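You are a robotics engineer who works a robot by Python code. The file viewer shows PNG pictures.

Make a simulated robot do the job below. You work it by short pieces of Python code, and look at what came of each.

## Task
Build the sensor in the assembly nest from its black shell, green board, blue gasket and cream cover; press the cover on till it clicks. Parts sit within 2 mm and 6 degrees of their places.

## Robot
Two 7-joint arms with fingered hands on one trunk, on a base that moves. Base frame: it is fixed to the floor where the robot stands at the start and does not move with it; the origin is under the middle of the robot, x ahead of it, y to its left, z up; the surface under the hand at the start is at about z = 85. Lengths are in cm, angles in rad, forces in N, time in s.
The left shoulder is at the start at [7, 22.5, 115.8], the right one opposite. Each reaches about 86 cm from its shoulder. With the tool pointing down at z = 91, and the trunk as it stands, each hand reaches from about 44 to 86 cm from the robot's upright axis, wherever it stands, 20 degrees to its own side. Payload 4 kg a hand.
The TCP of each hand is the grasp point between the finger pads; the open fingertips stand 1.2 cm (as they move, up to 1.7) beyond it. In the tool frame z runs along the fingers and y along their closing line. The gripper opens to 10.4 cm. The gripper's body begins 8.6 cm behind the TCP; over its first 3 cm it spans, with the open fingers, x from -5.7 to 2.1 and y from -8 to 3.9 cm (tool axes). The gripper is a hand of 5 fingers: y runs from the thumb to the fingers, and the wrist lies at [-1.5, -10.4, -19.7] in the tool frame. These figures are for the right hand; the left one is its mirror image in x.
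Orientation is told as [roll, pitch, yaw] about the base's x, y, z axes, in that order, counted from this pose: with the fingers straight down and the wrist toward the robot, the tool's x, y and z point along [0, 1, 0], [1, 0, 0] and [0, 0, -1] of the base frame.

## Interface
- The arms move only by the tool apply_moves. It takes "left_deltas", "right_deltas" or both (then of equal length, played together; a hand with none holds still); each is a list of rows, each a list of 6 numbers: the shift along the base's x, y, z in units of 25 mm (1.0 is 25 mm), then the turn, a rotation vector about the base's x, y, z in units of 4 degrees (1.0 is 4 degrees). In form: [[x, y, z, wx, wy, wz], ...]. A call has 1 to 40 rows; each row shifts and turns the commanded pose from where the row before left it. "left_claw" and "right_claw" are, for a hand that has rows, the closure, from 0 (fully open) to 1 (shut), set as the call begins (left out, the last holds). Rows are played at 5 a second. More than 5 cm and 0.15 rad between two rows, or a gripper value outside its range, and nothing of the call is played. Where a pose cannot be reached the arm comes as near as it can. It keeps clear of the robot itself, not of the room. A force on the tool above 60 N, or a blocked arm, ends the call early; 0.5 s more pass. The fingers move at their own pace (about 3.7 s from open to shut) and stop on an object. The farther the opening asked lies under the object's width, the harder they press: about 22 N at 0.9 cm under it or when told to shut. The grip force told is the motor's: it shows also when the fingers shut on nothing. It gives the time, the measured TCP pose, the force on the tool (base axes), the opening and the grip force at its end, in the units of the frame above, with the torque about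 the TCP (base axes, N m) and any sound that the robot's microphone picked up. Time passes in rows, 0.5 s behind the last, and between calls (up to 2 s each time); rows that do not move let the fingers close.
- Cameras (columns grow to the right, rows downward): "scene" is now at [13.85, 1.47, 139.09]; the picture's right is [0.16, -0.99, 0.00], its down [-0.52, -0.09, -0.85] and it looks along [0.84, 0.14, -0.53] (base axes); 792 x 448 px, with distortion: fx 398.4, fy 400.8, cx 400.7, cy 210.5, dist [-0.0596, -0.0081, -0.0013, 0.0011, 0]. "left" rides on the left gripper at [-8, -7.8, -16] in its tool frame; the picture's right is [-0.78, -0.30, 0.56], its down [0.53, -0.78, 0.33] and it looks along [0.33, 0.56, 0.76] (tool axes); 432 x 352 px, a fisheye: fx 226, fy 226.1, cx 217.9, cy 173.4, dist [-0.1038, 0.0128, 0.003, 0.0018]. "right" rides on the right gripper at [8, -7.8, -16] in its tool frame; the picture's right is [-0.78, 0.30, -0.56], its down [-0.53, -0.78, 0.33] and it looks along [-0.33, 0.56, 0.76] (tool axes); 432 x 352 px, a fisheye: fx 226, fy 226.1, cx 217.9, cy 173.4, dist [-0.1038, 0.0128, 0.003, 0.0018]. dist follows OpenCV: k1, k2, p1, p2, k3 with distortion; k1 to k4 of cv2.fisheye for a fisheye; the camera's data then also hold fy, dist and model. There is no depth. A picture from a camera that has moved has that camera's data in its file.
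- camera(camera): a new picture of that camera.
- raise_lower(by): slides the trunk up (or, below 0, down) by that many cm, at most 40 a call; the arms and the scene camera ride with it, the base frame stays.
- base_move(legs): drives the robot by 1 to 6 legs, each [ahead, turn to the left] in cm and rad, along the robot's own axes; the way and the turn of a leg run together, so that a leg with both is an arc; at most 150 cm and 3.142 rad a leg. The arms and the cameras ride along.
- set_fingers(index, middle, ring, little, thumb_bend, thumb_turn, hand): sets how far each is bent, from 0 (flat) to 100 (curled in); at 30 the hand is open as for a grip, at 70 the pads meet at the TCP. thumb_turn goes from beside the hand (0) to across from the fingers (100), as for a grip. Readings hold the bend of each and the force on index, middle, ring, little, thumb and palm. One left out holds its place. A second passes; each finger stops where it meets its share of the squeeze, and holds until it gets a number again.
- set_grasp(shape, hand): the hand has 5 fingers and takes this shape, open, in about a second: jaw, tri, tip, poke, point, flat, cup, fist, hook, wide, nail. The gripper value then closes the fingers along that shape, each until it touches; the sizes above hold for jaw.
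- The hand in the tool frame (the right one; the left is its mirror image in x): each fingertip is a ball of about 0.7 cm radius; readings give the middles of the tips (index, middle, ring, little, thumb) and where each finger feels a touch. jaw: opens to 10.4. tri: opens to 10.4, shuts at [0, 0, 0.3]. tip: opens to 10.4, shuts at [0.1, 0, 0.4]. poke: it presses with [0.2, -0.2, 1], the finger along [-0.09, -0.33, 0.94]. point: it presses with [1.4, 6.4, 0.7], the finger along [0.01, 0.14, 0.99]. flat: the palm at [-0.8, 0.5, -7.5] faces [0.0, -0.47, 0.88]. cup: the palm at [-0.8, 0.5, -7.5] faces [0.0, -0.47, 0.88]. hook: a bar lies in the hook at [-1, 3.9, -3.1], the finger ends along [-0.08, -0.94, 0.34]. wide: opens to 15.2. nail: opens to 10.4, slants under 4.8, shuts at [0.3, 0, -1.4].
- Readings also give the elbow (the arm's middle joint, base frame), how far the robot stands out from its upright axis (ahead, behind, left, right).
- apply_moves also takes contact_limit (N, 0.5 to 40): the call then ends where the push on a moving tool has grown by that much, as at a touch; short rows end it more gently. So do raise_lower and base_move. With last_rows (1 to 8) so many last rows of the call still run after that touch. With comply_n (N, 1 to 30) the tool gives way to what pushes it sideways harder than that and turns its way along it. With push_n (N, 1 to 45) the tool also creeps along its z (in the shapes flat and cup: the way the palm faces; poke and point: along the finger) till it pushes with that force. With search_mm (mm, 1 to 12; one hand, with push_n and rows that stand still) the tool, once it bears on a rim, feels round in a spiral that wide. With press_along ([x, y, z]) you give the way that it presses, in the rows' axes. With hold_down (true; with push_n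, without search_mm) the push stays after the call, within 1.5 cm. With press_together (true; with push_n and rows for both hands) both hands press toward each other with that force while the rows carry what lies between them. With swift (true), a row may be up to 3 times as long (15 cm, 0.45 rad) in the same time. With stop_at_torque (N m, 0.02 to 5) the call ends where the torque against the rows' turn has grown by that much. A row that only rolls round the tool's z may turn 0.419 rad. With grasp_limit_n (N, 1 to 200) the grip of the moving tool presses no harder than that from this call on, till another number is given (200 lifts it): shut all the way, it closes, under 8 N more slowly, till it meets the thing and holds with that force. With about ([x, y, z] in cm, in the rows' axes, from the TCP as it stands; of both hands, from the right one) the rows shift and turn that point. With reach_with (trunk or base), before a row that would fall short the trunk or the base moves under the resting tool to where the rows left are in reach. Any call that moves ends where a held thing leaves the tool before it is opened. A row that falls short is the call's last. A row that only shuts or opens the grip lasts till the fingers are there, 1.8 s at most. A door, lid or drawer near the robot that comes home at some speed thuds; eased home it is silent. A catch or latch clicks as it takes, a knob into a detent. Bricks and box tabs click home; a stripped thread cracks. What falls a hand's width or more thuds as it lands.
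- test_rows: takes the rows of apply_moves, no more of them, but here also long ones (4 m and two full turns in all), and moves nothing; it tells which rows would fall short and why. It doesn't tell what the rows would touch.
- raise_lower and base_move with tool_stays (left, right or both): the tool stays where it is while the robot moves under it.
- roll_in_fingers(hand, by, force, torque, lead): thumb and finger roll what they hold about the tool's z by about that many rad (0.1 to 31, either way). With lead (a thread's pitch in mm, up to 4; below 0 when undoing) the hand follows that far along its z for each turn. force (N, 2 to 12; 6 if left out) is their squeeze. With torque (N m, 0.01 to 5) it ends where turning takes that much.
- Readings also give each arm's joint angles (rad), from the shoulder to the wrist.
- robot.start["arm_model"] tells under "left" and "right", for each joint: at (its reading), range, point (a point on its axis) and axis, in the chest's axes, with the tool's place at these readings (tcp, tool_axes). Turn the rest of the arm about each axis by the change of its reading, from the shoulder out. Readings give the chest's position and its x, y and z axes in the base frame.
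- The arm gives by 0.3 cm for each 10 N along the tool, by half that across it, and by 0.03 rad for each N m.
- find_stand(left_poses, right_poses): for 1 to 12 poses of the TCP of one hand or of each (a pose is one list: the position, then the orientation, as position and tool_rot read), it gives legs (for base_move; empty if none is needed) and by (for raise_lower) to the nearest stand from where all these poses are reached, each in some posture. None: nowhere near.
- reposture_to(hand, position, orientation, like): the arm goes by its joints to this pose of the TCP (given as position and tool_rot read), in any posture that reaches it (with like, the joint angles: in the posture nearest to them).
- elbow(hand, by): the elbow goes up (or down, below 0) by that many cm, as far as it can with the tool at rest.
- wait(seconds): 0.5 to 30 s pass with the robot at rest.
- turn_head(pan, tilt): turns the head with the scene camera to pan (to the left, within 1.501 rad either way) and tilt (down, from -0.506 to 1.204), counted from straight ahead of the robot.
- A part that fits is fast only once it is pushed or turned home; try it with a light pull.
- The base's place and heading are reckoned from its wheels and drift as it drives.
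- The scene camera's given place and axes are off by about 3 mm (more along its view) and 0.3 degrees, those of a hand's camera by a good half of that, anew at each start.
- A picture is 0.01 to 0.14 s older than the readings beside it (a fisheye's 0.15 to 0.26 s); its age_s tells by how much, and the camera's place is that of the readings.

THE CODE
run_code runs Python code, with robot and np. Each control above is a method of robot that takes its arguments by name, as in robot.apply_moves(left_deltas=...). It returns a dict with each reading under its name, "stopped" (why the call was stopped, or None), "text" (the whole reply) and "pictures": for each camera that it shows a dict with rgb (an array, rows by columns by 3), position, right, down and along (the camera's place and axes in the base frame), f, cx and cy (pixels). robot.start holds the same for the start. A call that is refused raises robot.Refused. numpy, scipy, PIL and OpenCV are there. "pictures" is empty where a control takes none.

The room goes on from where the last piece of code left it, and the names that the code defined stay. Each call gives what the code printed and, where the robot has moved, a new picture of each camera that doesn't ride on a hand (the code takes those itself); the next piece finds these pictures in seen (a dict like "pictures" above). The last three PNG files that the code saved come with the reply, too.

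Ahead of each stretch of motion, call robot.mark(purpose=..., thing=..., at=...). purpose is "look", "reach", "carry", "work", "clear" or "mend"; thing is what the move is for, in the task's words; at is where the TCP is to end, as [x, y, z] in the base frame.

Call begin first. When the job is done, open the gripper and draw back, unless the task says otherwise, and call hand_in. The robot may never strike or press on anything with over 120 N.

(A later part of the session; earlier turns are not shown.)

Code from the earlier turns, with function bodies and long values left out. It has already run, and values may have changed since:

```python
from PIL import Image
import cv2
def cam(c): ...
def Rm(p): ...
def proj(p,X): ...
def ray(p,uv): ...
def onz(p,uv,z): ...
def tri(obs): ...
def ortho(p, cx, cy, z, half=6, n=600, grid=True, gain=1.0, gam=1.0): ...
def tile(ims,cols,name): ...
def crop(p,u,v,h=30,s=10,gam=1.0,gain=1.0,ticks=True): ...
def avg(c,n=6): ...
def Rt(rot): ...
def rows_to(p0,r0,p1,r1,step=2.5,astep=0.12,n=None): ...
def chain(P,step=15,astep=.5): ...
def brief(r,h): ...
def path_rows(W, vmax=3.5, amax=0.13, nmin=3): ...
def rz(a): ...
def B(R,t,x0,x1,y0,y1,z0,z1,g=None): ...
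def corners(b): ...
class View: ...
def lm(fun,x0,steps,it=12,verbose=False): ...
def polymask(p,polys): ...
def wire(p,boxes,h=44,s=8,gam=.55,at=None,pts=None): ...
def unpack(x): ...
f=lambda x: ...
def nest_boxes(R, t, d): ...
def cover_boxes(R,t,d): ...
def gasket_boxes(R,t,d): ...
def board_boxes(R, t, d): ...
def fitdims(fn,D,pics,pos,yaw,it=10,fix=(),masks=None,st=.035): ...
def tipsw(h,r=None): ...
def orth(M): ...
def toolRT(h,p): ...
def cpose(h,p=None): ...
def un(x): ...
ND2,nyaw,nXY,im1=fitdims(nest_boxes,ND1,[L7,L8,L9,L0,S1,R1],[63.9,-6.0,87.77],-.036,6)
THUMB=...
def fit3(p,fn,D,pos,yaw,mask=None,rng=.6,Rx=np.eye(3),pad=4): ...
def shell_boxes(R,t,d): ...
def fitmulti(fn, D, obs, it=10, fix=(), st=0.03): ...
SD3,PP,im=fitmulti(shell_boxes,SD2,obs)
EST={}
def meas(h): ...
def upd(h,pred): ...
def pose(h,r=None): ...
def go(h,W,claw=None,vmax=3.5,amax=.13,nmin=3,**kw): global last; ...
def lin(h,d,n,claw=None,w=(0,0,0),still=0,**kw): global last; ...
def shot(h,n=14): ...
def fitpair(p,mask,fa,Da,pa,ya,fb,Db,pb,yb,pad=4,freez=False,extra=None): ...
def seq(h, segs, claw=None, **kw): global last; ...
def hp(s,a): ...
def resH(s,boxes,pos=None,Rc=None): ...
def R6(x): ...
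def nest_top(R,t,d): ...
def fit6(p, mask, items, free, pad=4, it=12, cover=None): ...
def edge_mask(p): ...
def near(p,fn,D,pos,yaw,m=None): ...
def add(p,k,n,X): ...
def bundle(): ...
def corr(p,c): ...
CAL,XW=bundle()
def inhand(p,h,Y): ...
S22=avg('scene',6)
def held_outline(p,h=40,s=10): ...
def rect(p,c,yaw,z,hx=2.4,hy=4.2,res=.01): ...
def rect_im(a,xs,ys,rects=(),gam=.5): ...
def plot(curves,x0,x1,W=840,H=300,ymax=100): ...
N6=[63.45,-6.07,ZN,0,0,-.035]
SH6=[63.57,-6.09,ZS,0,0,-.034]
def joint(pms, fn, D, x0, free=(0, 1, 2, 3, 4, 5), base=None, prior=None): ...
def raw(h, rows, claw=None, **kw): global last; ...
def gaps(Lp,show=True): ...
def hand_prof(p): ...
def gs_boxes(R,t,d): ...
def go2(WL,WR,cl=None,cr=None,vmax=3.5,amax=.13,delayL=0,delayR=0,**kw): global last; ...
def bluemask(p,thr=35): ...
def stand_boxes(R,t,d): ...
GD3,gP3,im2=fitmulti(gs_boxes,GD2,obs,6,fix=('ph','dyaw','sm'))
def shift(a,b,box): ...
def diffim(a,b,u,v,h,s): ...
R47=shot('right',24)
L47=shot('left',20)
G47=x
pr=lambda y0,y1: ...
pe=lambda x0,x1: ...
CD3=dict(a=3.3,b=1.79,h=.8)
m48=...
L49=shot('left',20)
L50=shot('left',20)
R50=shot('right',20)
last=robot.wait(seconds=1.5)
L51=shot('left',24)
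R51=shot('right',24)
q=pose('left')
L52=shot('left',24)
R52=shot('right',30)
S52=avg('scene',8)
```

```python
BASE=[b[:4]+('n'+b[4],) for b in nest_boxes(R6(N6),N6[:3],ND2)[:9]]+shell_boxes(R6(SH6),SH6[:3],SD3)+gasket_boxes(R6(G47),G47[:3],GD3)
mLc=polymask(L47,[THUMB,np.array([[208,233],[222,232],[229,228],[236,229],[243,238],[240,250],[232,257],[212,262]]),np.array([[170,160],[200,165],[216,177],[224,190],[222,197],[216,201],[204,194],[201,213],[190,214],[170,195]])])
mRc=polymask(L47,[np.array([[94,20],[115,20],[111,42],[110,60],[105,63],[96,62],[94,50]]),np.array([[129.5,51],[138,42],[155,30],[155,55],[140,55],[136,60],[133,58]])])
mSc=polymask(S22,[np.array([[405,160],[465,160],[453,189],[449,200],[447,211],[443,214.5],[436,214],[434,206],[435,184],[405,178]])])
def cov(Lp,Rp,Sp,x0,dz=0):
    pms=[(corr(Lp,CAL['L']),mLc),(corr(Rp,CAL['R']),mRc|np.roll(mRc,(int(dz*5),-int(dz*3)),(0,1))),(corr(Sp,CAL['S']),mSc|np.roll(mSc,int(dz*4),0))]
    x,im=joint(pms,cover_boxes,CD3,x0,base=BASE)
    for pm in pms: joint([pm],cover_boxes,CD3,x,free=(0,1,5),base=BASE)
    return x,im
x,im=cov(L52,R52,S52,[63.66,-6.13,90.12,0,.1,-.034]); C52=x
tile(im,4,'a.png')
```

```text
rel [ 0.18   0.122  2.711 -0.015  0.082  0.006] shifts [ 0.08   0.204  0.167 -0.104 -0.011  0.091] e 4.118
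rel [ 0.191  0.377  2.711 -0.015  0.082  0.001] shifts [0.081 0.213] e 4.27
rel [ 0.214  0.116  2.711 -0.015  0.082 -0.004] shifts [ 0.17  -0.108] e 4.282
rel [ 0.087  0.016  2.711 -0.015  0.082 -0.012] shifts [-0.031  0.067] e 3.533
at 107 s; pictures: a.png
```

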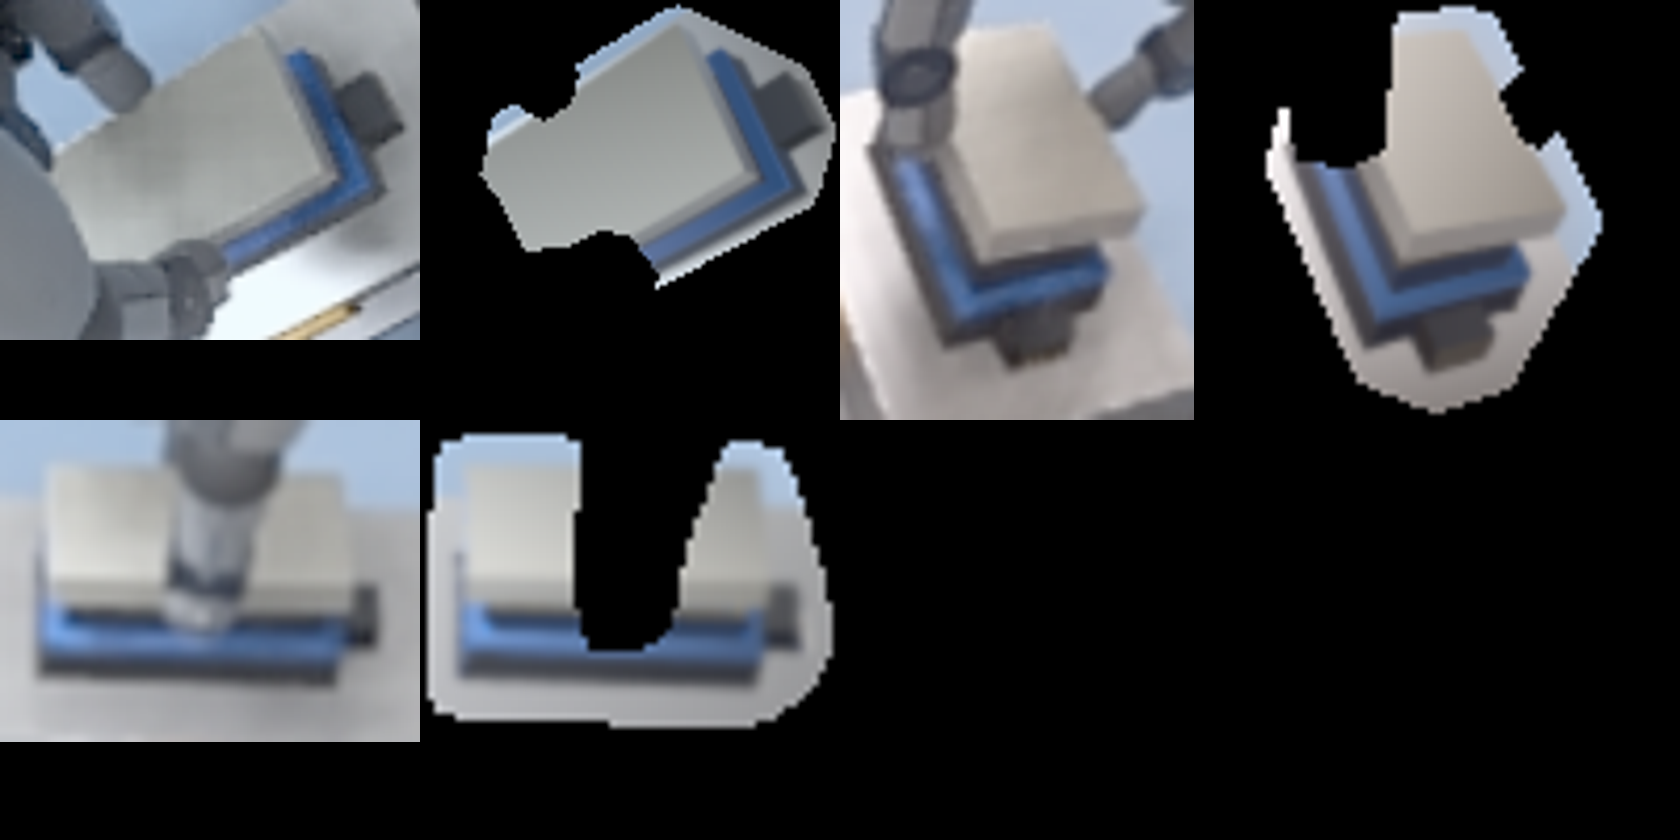

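```python
raw('left',[(0.01,-.07,-.25,.008,.02,0,2),(0,0,-.32,0,0,0,3)],contact_limit=2.2)
L53=shot('left',24); R53=shot('right',30); S53=avg('scene',8)
tile([crop(L53,236,213,50,7,gam=.7),crop(R53,114,66,35,10,gam=.8),crop(S53,438,203,35,10,gam=.7),diffim(L52,L53,236,213,50,7)],2,'a.png')
x,im=cov(L53,R53,S53,[63.7,-6.08,89.62,0,.1,-.034],.55)
```

```text
t 108.3 stopped: None
  position [63.91, -6.06, 90.9]
  tool_rot [0.012, 0.114, -0.027]
  ft_force [-0.3, 1.5, 0.5]
  torque [0.0, 0.05, 0.0]
  gripper_width 3.43
  gripper_force 2.7
  finger forces [2.5, 0.1, 0.1, 0.1, 2.6, 0.0]
  fingertips [[0.01, 2.25, 0.39], [0.86, -0.48, -5.25], [2.46, -0.54, -6.08], [3.66, -0.7, -6.57], [0.1, -2.42, 0.28]]
  joint angles [1.74, 0.115, -1.904, 1.625, 1.171, -1.234, 1.607]
  * left_touch [[0.08, 1.75, 0.36], None, None, None, [0.03, -1.81, 0.34]]
  * left joints allow a turn about the tool's z of [2.618, -1.571]
  meas [63.957 -6.081 90.856  0.011  0.115 -0.027] est [63.912 -6.093 90.799  0.011  0.115 -0.027]
rel [ 0.193 -0.028  2.189  0.008  0.122  0.006] shifts [ 0.052  0.021  0.159 -0.083 -0.029  0.075] e 4.128
rel [ 0.196 -0.023  2.189  0.008  0.122  0.009] shifts [0.054 0.023] e 4.33
rel [ 0.194 -0.037  2.189  0.008  0.122  0.001] shifts [ 0.156 -0.091] e 4.346
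rel [ 0.191 -0.033  2.189  0.008  0.122  0.007] shifts [-0.029  0.071] e 3.294
at 108 s; pictures: scene, a.png
```

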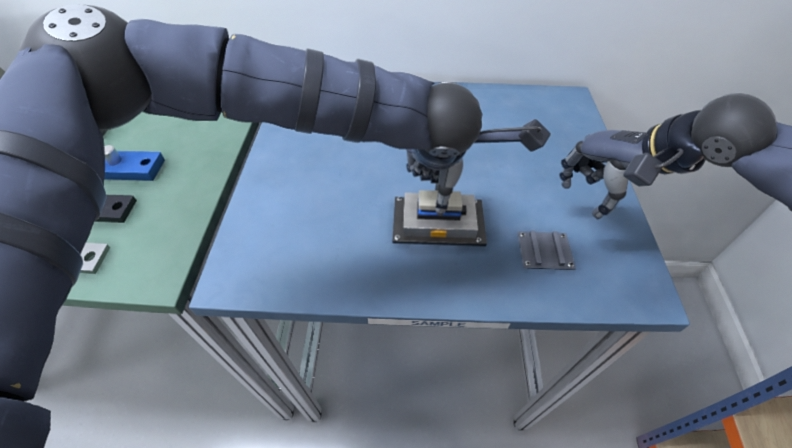

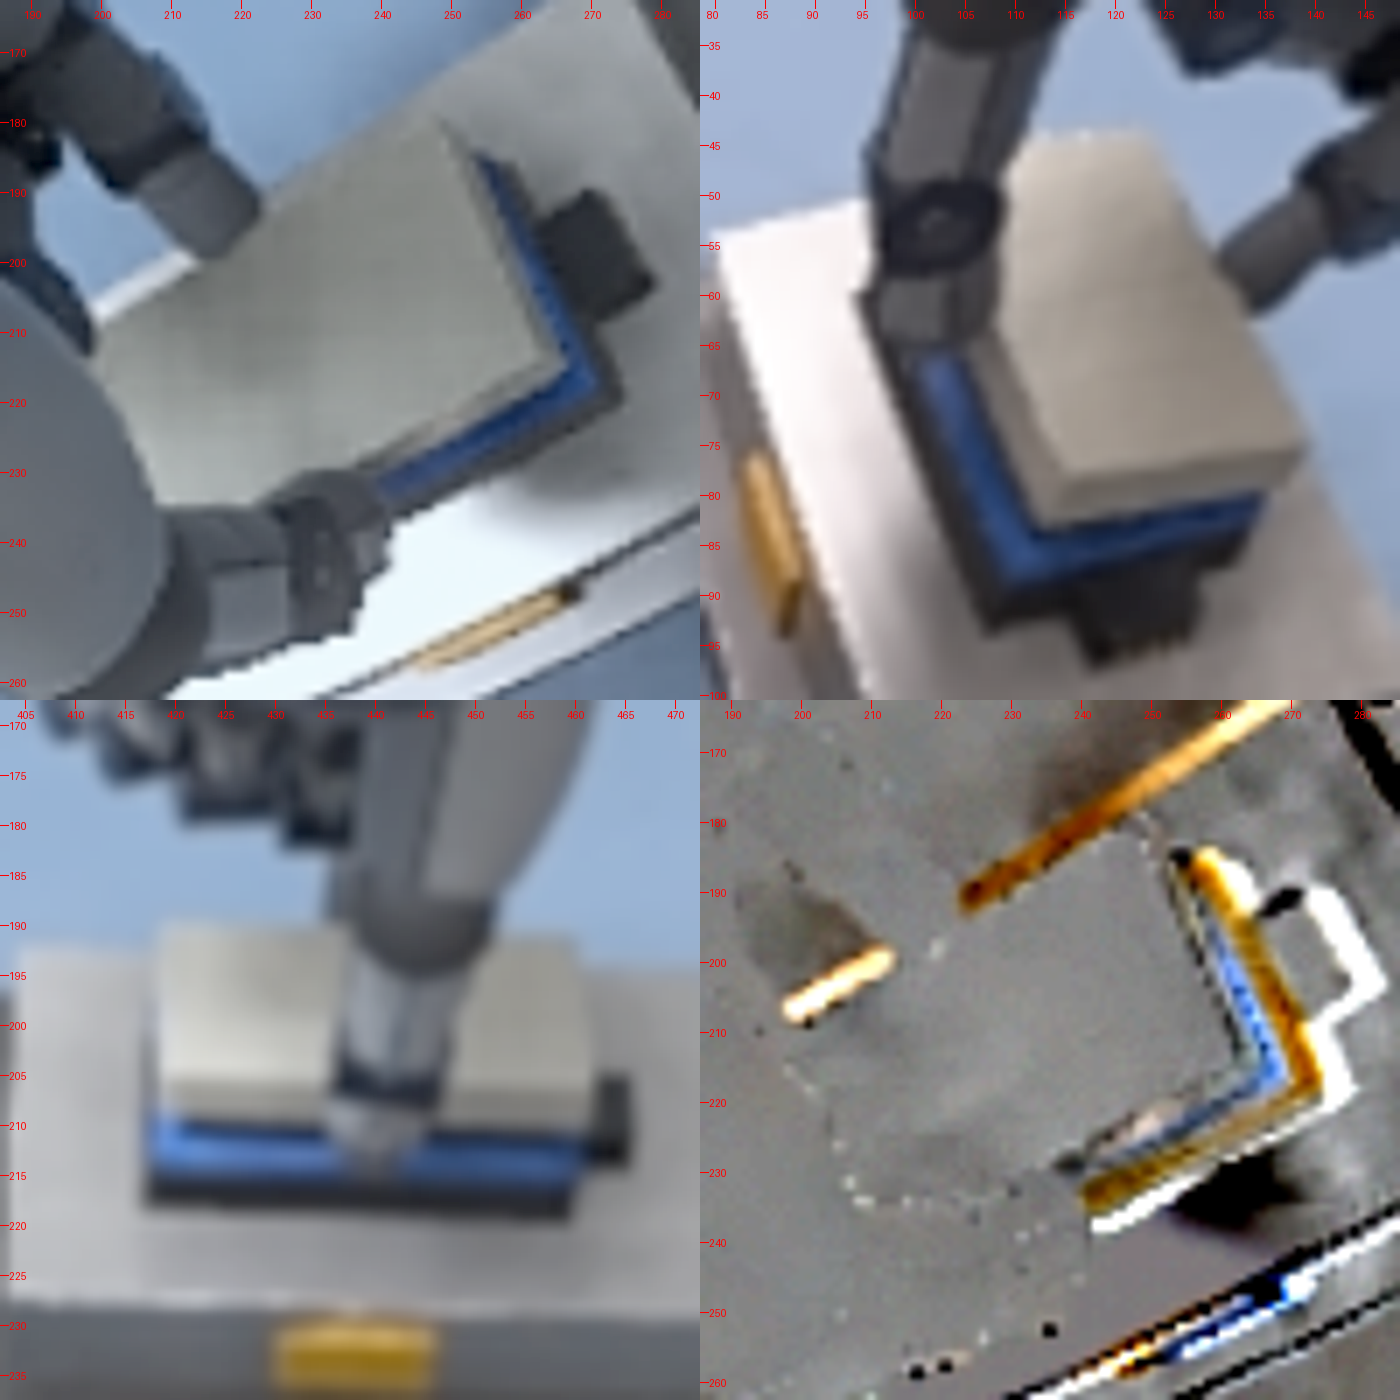

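```python
raw('left',[(-.22,.03,-.02,0,0,-.004,2),(-.065,0,-.2,0,-.055,0,2),(-.055,0,-.2,-.006,-.055,0,2),(0,0,-.35,0,0,0,4)],contact_limit=2.2)
L54=shot('left',24); R54=shot('right',30); S54=avg('scene',8)
tile([crop(L54,236,213,50,7,gam=.7),crop(R54,114,66,35,10,gam=.8),crop(S54,438,203,35,10,gam=.7),diffim(L53,L54,236,213,50,7)],2,'a.png')
dz=91.32-pose('left')[2]
x,im=cov(L54,R54,S54,[63.57,-6.09,90.07-dz,0,pose('left')[4],-.034],dz)
```

```text
t 110.4 stopped: stopped in row 8 (left hand): the force on the tool changed by as much as was asked; the commanded pose now lies on the row's line, as far along as the tool got
  position [63.54, -5.93, 90.43]
  tool_rot [0.005, 0.01, -0.034]
  ft_force [0.0, 1.4, 2.0]
  torque [-0.01, -0.01, -0.02]
  gripper_width 3.47
  gripper_force 2.5
  finger forces [2.7, 0.1, 0.0, 0.1, 2.7, 0.0]
  fingertips [[0.01, 2.25, 0.39], [0.86, -0.48, -5.25], [2.46, -0.54, -6.08], [3.66, -0.7, -6.57], [-0.18, -2.4, 0.33]]
  joint angles [1.749, 0.117, -1.95, 1.717, 1.025, -1.236, 1.747]
  * left_touch [[-0.02, 1.73, 0.33], None, None, None, [-0.09, -1.81, 0.26]]
  * left joints allow a turn about the tool's z of [2.967, -1.745]
  * stopped in row 8 (left hand) the force on the tool changed by as much as was asked; the commanded pose now lies on the row's line, as far along as the tool got
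  meas [63.534 -5.96  90.416  0.005  0.01  -0.035] est [63.534 -5.96  90.416  0.005  0.01  -0.035]
rel [-0.033  0.025  1.849 -0.001 -0.001  0.004] shifts [ 0.012 -0.03   0.14  -0.101 -0.031  0.069] e 4.644
rel [-0.036  0.038  1.849 -0.001 -0.001  0.008] shifts [ 0.014 -0.026] e 3.784
rel [-0.035  0.009  1.849 -0.001 -0.001 -0.001] shifts [ 0.13  -0.103] e 5.818
rel [-0.049 -0.022  1.849 -0.001 -0.001 -0.002] shifts [-0.035  0.036] e 4.695
at 110 s; pictures: scene, a.png
```

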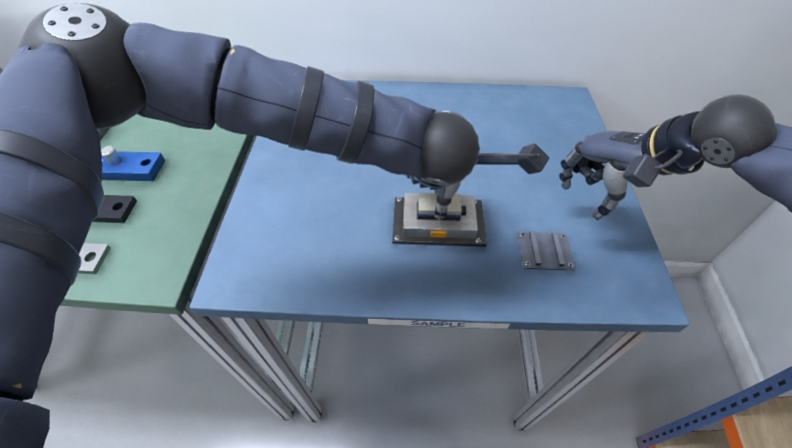

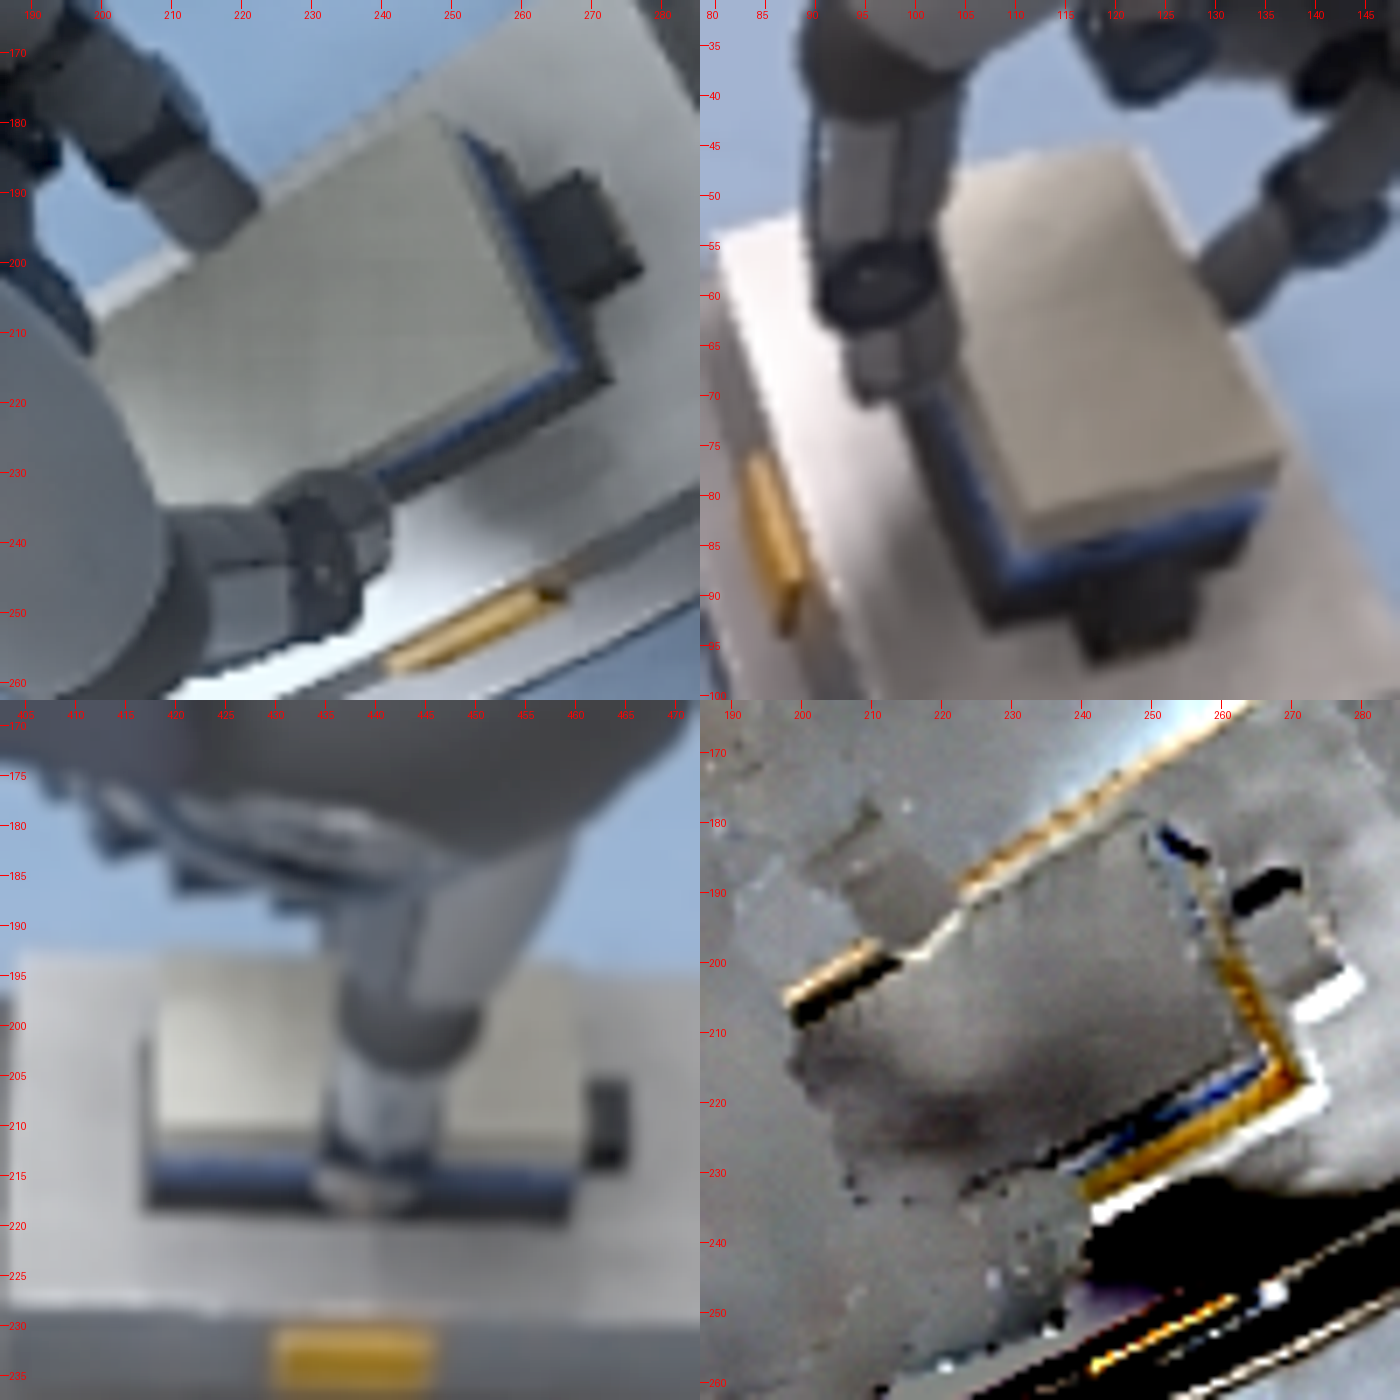

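```python
robot.mark(purpose='clear',thing='cream cover',at=[63.7,-5.9,92.6])
raw('left',[(0,0,0,0,0,0,2),(0,0,.9,0,0,0,1),(.15,.08,1.3,-.005,-.01,0,2)],claw=.56)
robot.mark(purpose='work',thing='cream cover',at=[63.7,-5.9,90.8])
last=robot.set_grasp(shape='poke',hand='left'); brief(last,'left')
L55=shot('left',24); R55=shot('right',30); S55=avg('scene',8)
print(tipsw('left'))
cb=cover_boxes(rz(-.034),[63.55,-6.07,89.21],CD3)
tile([wire(corr(L55,CAL['L']),cb,50,7,gam=.7,pts=list(tipsw('left')[:1])+[[63.55,-6.07,90.01]]),wire(corr(R55,CAL['R']),cb,35,10,gam=.8,pts=list(tipsw('left')[:1])+[[63.55,-6.07,90.01]]),crop(S55,438,203,35,10,gam=.7)],2,'a.png')
```

```text
t 112.7 stopped: None
  position [63.63, -5.89, 92.55]
  tool_rot [0.005, 0.001, -0.035]
  ft_force [-0.3, -0.4, -0.4]
  torque [-0.05, 0.01, -0.01]
  gripper_width 4.54
  gripper_force 0.0
  finger forces [0.1, 0.0, 0.0, 0.1, 0.0, 0.0]
  fingertips [[-0.06, 3.05, 0.41], [0.85, -0.35, -4.87], [2.44, -0.65, -5.53], [3.55, -0.75, -6.2], [0.03, -3.05, 0.28]]
  joint angles [1.78, 0.133, -1.918, 1.733, 1.052, -1.26, 1.724]
  * left joints allow a turn about the tool's z of [2.967, -1.745]
  meas [63.686 -5.938 92.566  0.004 -0.    -0.035] est [63.684 -5.906 92.594  0.004 -0.    -0.035]
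t 114.3 stopped: None
  position [63.63, -5.89, 92.55]
  tool_rot [0.005, 0.001, -0.035]
  ft_force [-0.7, -1.0, 0.3]
  torque [0.01, 0.0, 0.01]
  gripper_width 0.01
  gripper_force 0.1
  finger forces [0.0, 0.0, 0.0, 0.1, 0.0, 0.1]
  fingertips [[-0.19, 0.39, 0.41], [0.95, -0.32, -4.22], [2.51, -0.75, -4.97], [3.88, -0.92, -5.73], [-0.9, -0.03, -3.92]]
  joint angles [1.78, 0.131, -1.92, 1.733, 1.052, -1.26, 1.726]
[[64.068 -6.108 92.183]
 [63.397 -4.965 96.818]
 [63.022 -3.394 97.575]
 [62.9   -2.022 98.341]
 [63.622 -6.822 96.51 ]]
at 114 s; pictures: scene, a.png
```

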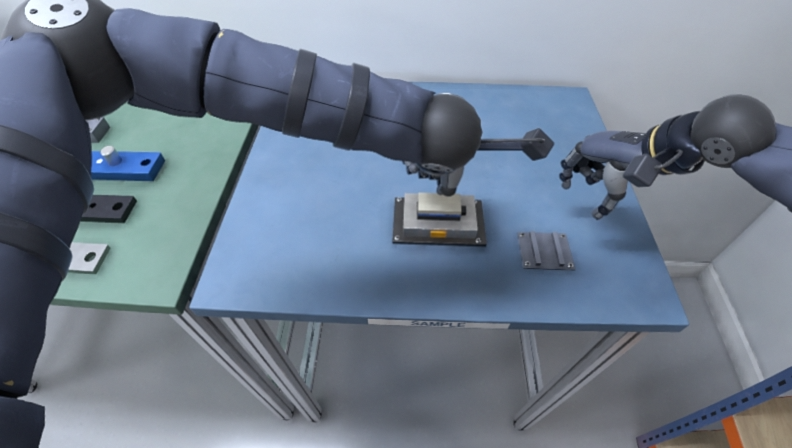

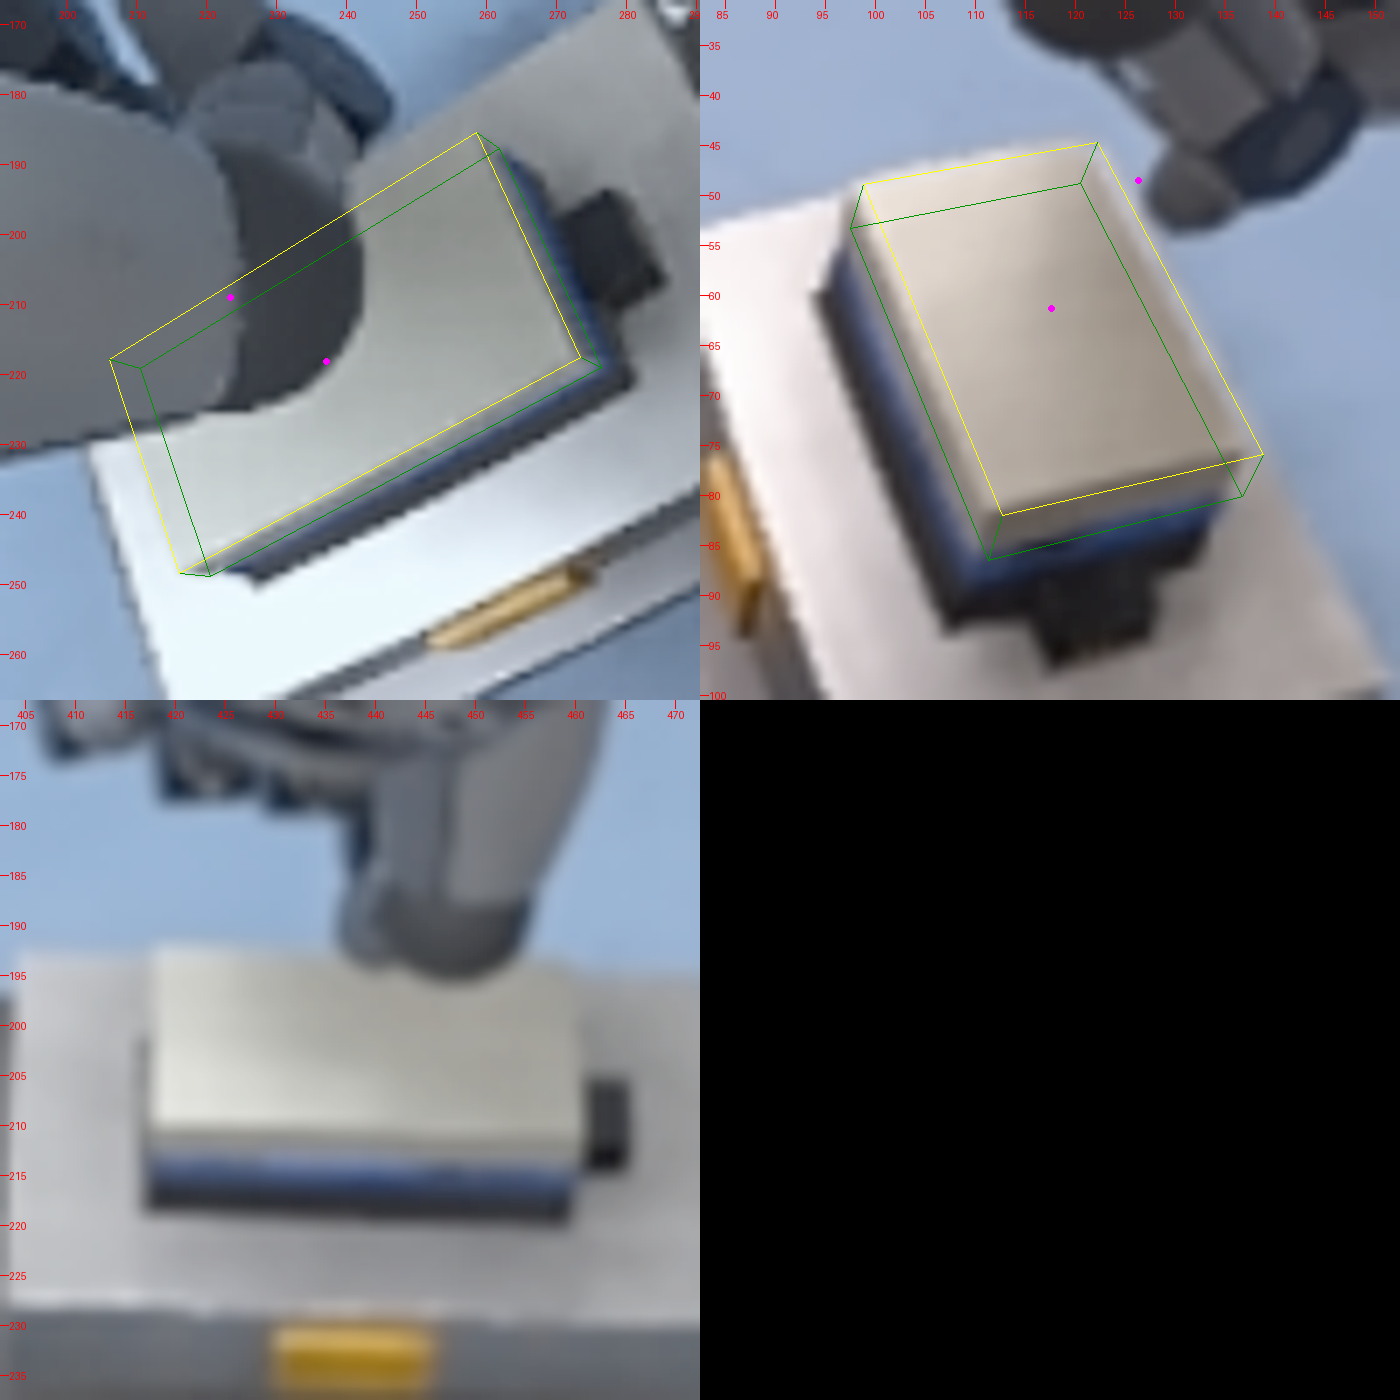

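```python
robot.mark(purpose='work',thing='cream cover',at=[62.95,-5.72,90.95])
raw('left',[(-.73,.19,-1.05,0,0,0,3),(0,0,-.6,0,0,0,4)],contact_limit=3.0)
if last['stopped'] or last['left_finger forces'][0]>.5:
    raw('left',[(0,0,0,0,0,0,8)],push_n=20,press_along=[0,0,-1])
    print(last['text'])
L56=shot('left',24); R56=shot('right',30); S56=avg('scene',8)
tile([crop(L56,236,213,50,7,gam=.7),crop(R56,114,66,35,10,gam=.8),crop(S56,438,203,35,10,gam=.7),diffim(R55,R56,114,66,35,10)],2,'a.png')
```

```text
t 116.3 stopped: stopped in row 7 (left hand): the force on the tool changed by as much as was asked; the commanded pose now lies on the row's line, as far along as the tool got
  position [62.91, -5.82, 91.26]
  tool_rot [0.005, 0.001, -0.035]
  ft_force [-0.7, -0.7, 0.9]
  torque [-0.02, 0.02, 0.01]
  gripper_width 0.01
  gripper_force 0.1
  finger forces [1.1, 0.0, 0.0, 0.0, 0.0, 0.1]
  fingertips [[-0.16, 0.06, 0.32], [0.91, -0.42, -4.7], [2.53, -0.68, -5.49], [3.73, -0.86, -6.18], [-0.61, -0.33, -4.14]]
  joint angles [1.756, 0.133, -1.932, 1.754, 1.018, -1.264, 1.758]
  * left_touch [[-0.44, 0.37, 1.14], None, None, None, None]
  * left joints allow a turn about the tool's z of [3.142, -1.92]
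  * heard snap
  * stopped in row 7 (left hand) the force on the tool changed by as much as was asked; the commanded pose now lies on the row's line, as far along as the tool got
  meas [62.966 -5.755 91.243  0.005  0.    -0.036] est [62.966 -5.755 91.243  0.005  0.    -0.036]
t 118.4 stopped: None
  position [62.99, -5.86, 91.09]
  tool_rot [-0.007, -0.014, -0.029]
  ft_force [1.0, 3.2, 19.2]
  torque [-0.09, -0.06, 0.01]
  gripper_width 0.01
  gripper_force 0.2
  finger forces [19.3, 0.1, 0.1, 0.0, 0.0, 0.0]
  fingertips [[-0.12, -0.1, 0.34], [0.91, -0.42, -4.7], [2.53, -0.68, -5.49], [3.73, -0.86, -6.18], [-0.61, -0.33, -4.14]]
  joint angles [1.747, 0.136, -1.934, 1.754, 0.993, -1.26, 1.773]
  * left_mean force [1.21, 2.16, 17.09]
  * left_touch [[-0.61, 0.28, 0.99], None, None, None, None]
  * right_mean force [-0.04, 0.07, -0.22]
  * left joints allow a turn about the tool's z of [1.047, -1.92]
  meas [63.091 -5.835 91.115 -0.007 -0.015 -0.03 ] est [63.091 -5.835 91.115 -0.007 -0.015 -0.03 ]
time: 118.4
left_position: [62.99, -5.86, 91.09]
left_tool_rot: [-0.007, -0.014, -0.029]
left_ft_force: [1.0, 3.2, 19.2]
left_mean force: [1.21, 2.16, 17.09]
left_torque: [-0.09, -0.06, 0.01]
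left_gripper_width: 0.01
left_gripper_force: 0.2
left_shape: poke
left_bend: [71.0, 93.0, 95.0, 96.0, 100.0, 100.0]
left_finger forces: [19.3, 0.1, 0.1, 0.0, 0.0, 0.0]
left_fingertips: [[-0.12, -0.1, 0.34], [0.91, -0.42, -4.7], [2.53, -0.68, -5.49], [3.73, -0.86, -6.18], [-0.61, -0.33, -4.14]]
left_touch: [[-0.61, 0.28, 0.99], -, -, -, -]
left_joint angles: [1.747, 0.136, -1.934, 1.754, 0.993, -1.26, 1.773]
left_elbow: [50.25, 25.18, 121.42]
right_position: [61.97, -26.99, 93.22]
right_tool_rot: [-0.001, -0.002, 0.5]
right_ft_force: [-0.4, 0.8, 0.7]
right_mean force: [-0.04, 0.07, -0.22]
right_torque: [-0.03, 0.01, 0.02]
right_gripper_width: 4.93
right_gripper_force: 0.1
right_shape: tip
right_bend: [50.0, 93.0, 95.0, 96.0, 51.0, 100.0]
right_finger forces: [0.0, 0.0, 0.1, 0.0, 0.0, 0.0]
right_fingertips: [[-0.04, 3.19, 0.37], [-0.88, -0.37, -4.66], [-2.51, -0.72, -5.58], [-3.62, -0.83, -6.16], [0.02, -3.29, 0.33]]
right_joint angles: [1.192, 1.246, -1.239, 2.016, -1.874, 0.97, -2.836]
right_elbow: [29.47, -52.92, 112.02]
left joints allow a turn about the tool's z of: [1.047, -1.92]
trunk travel left (down, up): [-65.8, 28.2]
robot x, y, heading: [10.65, -0.06, 0.006]
stands out: [56.4, 27.0, 31.4, 60.3]
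chest position: [10.64, 0.18, 116.28]
chest axes: [[1.0, 0.0014, 0.0019], [-0.0014, 1.0, -0.0005], [-0.0019, 0.0005, 1.0]]
head pan, tilt: [0.0, 0.881]
at 118 s; pictures: scene, a.png
```

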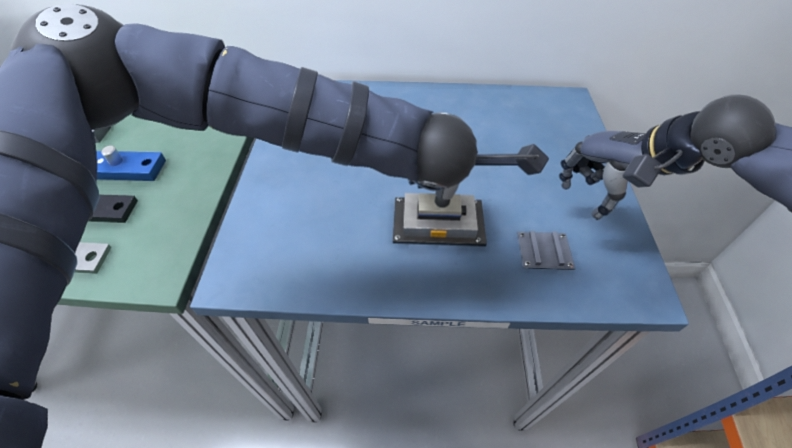

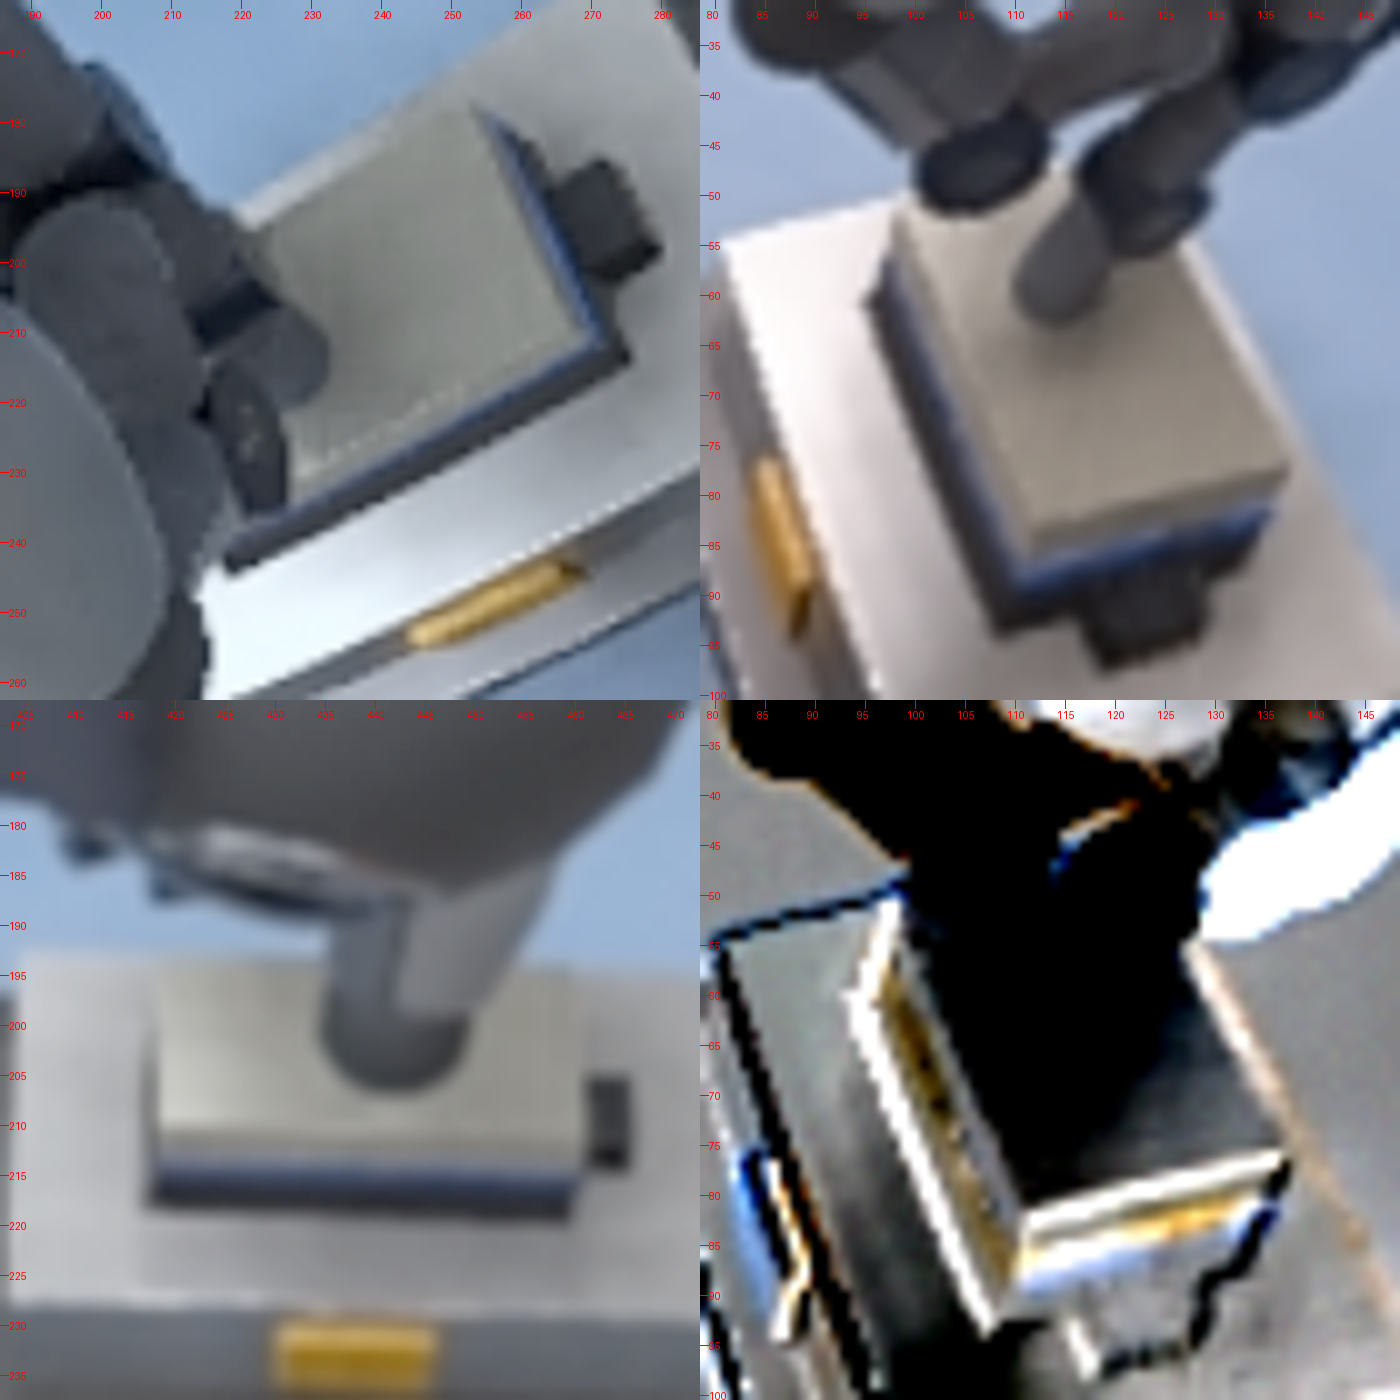

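```python
mL56=polymask(L47,[np.array([[170,160],[205,165],[222,194],[234,210],[233,220],[228,224],[228,236],[220,240],[216,262],[170,262]])])
mR56=polymask(L47,[np.array([[80,20],[160,20],[160,45],[131,52],[128,57],[120,57],[117,64],[110,64],[108,54],[98,52],[95,42]])])
mS56=polymask(S22,[np.array([[400,160],[475,160],[451,200],[447,207.5],[438,208],[433,202],[434,190],[400,188]])])
pms=[(corr(L56,CAL['L']),mL56),(corr(R56,CAL['R']),mR56),(corr(S56,CAL['S']),mS56)]
for z in (88.95,89.2):
    x,im=joint(pms,cover_boxes,CD3,[63.55,-6.08,z,0,0,-.034],base=BASE)
def endface(p,y=-3.3):
    xs=np.arange(-2.6,2.6,.01); zs=np.arange(3.2,0,-.01)
    P=np.stack([xs[None]+0*zs[:,None],np.full((len(zs),len(xs)),y),0*xs[None]+zs[:,None]],-1)@rz(-.034).T+SH6[:3]
    uv=proj(p,P).astype(np.float32); a=cv2.remap(p['rgb'].astype(np.float32),uv[...,0],uv[...,1],cv2.INTER_CUBIC); return a,xs,zs
ims=[]
for p in (R47,R54,R55,R56):
    a,xs,zs=endface(corr(p,CAL['R'])); pr=a[:,(xs>-1.5)&(xs<1.2)].mean(1)
    ims+=[Image.fromarray((255*(np.clip(a,0,255)/255)**.7).astype(np.uint8)),plot([(zs,pr[:,0],'red'),(zs,pr[:,2],'blue'),(zs,pr[:,2]-pr[:,0]+30,'black')],.8,3.1,W=900,H=320,ymax=200)]
T=Image.new('RGB',(1420,1280))
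for i in range(4): T.paste(ims[2*i],(0,320*i)); T.paste(ims[2*i+1],(520,320*i))
T.save('a.png')
```

```text
rel [-0.008  0.015  1.642 -0.016 -0.01  -0.008] shifts [ 0.024  0.086  0.025  0.026 -0.04   0.088] e 3.998
rel [-0.028  0.023  1.676 -0.008 -0.003 -0.004] shifts [ 0.022  0.087  0.029  0.032 -0.035  0.086] e 4.001
at 118 s; pictures: a.png
```

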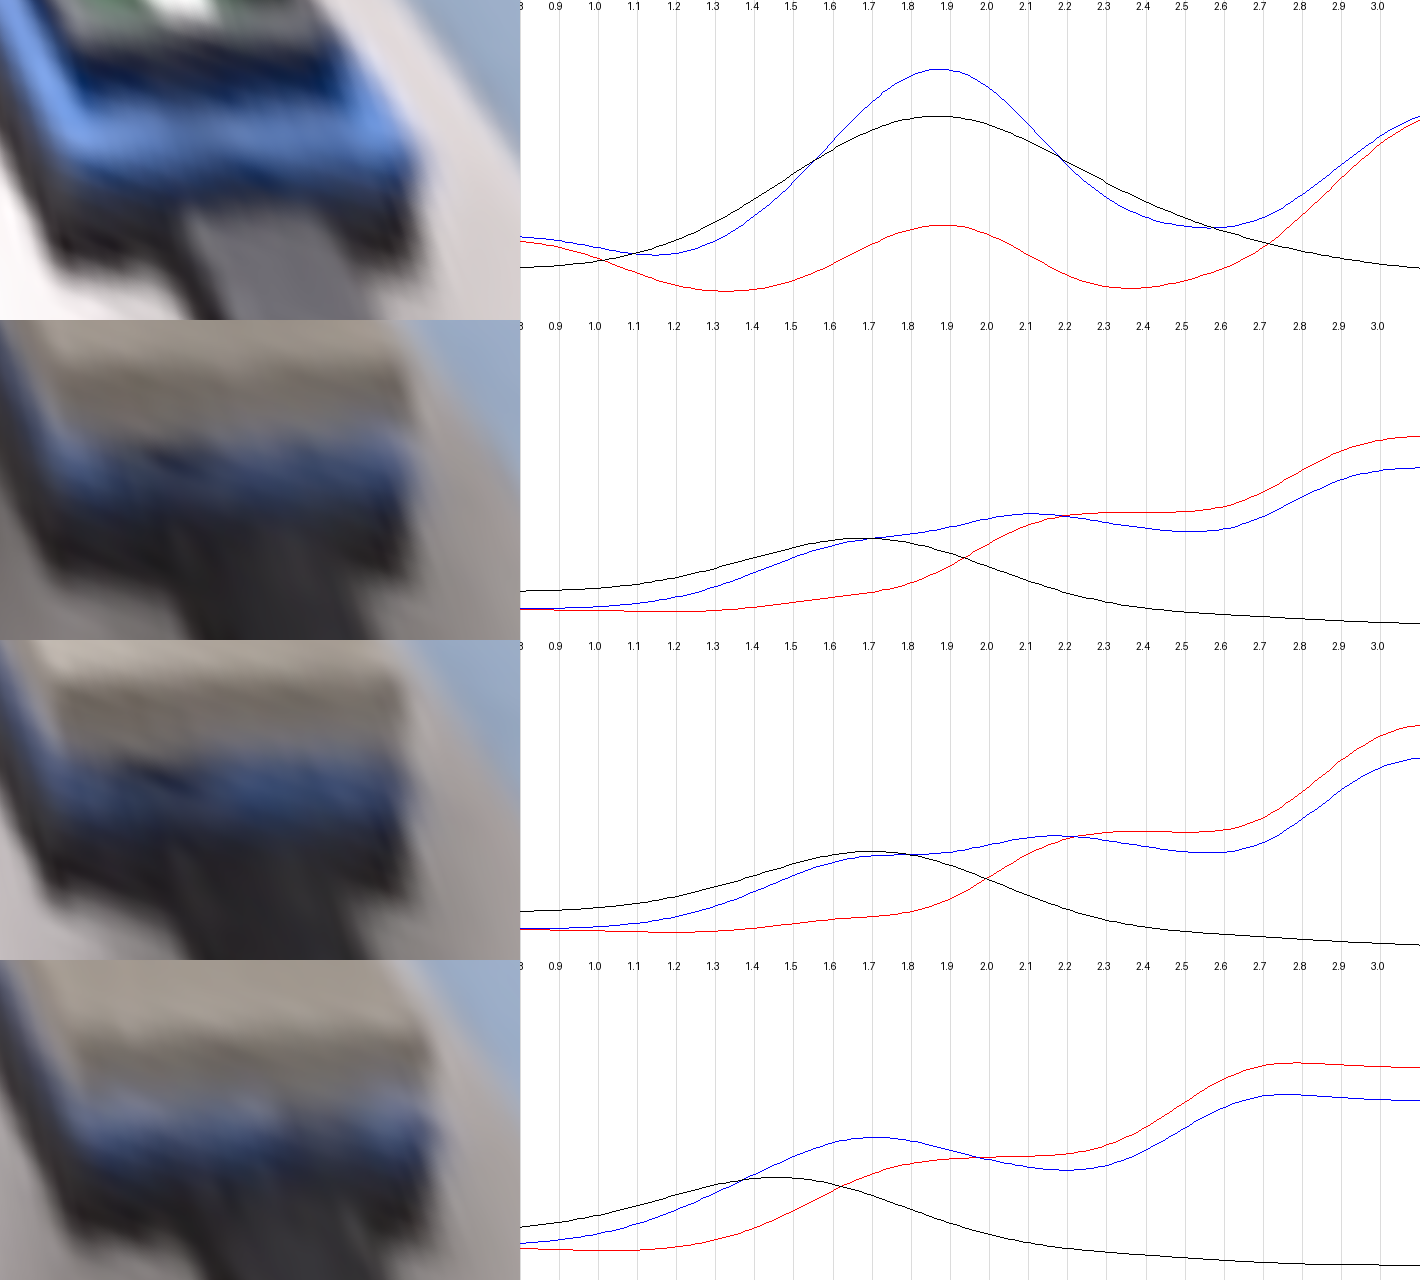

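```python
robot.mark(purpose='clear',thing='cream cover',at=[63.0,-5.8,93])
raw('left',[(0,0,.8,0,0,0,2),(0,0,1.8,0,0,0,2)])
EST['left']=meas('left')
L57=shot('left',30); R57=shot('right',36); S57=avg('scene',10)
tile([crop(L57,240,215,50,7,gam=.7),crop(R57,114,66,35,10,gam=.8),crop(S57,438,203,35,10,gam=.7),diffim(S55,S57,438,203,35,10)],2,'a.png')
ims=[]
for p in (R55,R56,R57):
    a,xs,zs=endface(corr(p,CAL['R'])); pr=a[:,(xs>-1.5)&(xs<1.2)].mean(1)
    ims+=[Image.fromarray((255*(np.clip(a,0,255)/255)**.7).astype(np.uint8)),plot([(zs,pr[:,0],'red'),(zs,pr[:,2],'blue'),(zs,pr[:,2]-pr[:,0]+30,'black')],.8,3.1,W=900,H=320,ymax=200)]
T=Image.new('RGB',(1420,960))
for i in range(3): T.paste(ims[2*i],(0,320*i)); T.paste(ims[2*i+1],(520,320*i))
T.save('b.png')
```

```text
t 119.8 stopped: None
  position [62.93, -5.79, 92.71]
  tool_rot [0.001, 0.0, -0.03]
  ft_force [0.2, -0.3, 0.2]
  torque [0.0, -0.02, 0.02]
  gripper_width 0.01
  gripper_force 0.1
  finger forces [0.0, 0.0, 0.1, 0.0, 0.1, 0.0]
  fingertips [[-0.12, -0.1, 0.34], [0.91, -0.42, -4.7], [2.53, -0.68, -5.49], [3.73, -0.86, -6.18], [-0.61, -0.33, -4.14]]
  joint angles [1.77, 0.143, -1.899, 1.766, 1.038, -1.29, 1.745]
  * left joints allow a turn about the tool's z of [3.316, -1.92]
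  meas [62.893 -5.778 92.692  0.001 -0.    -0.03 ] est [62.893 -5.778 92.692  0.001 -0.    -0.03 ]
at 120 s; pictures: scene, a.png, b.png
```

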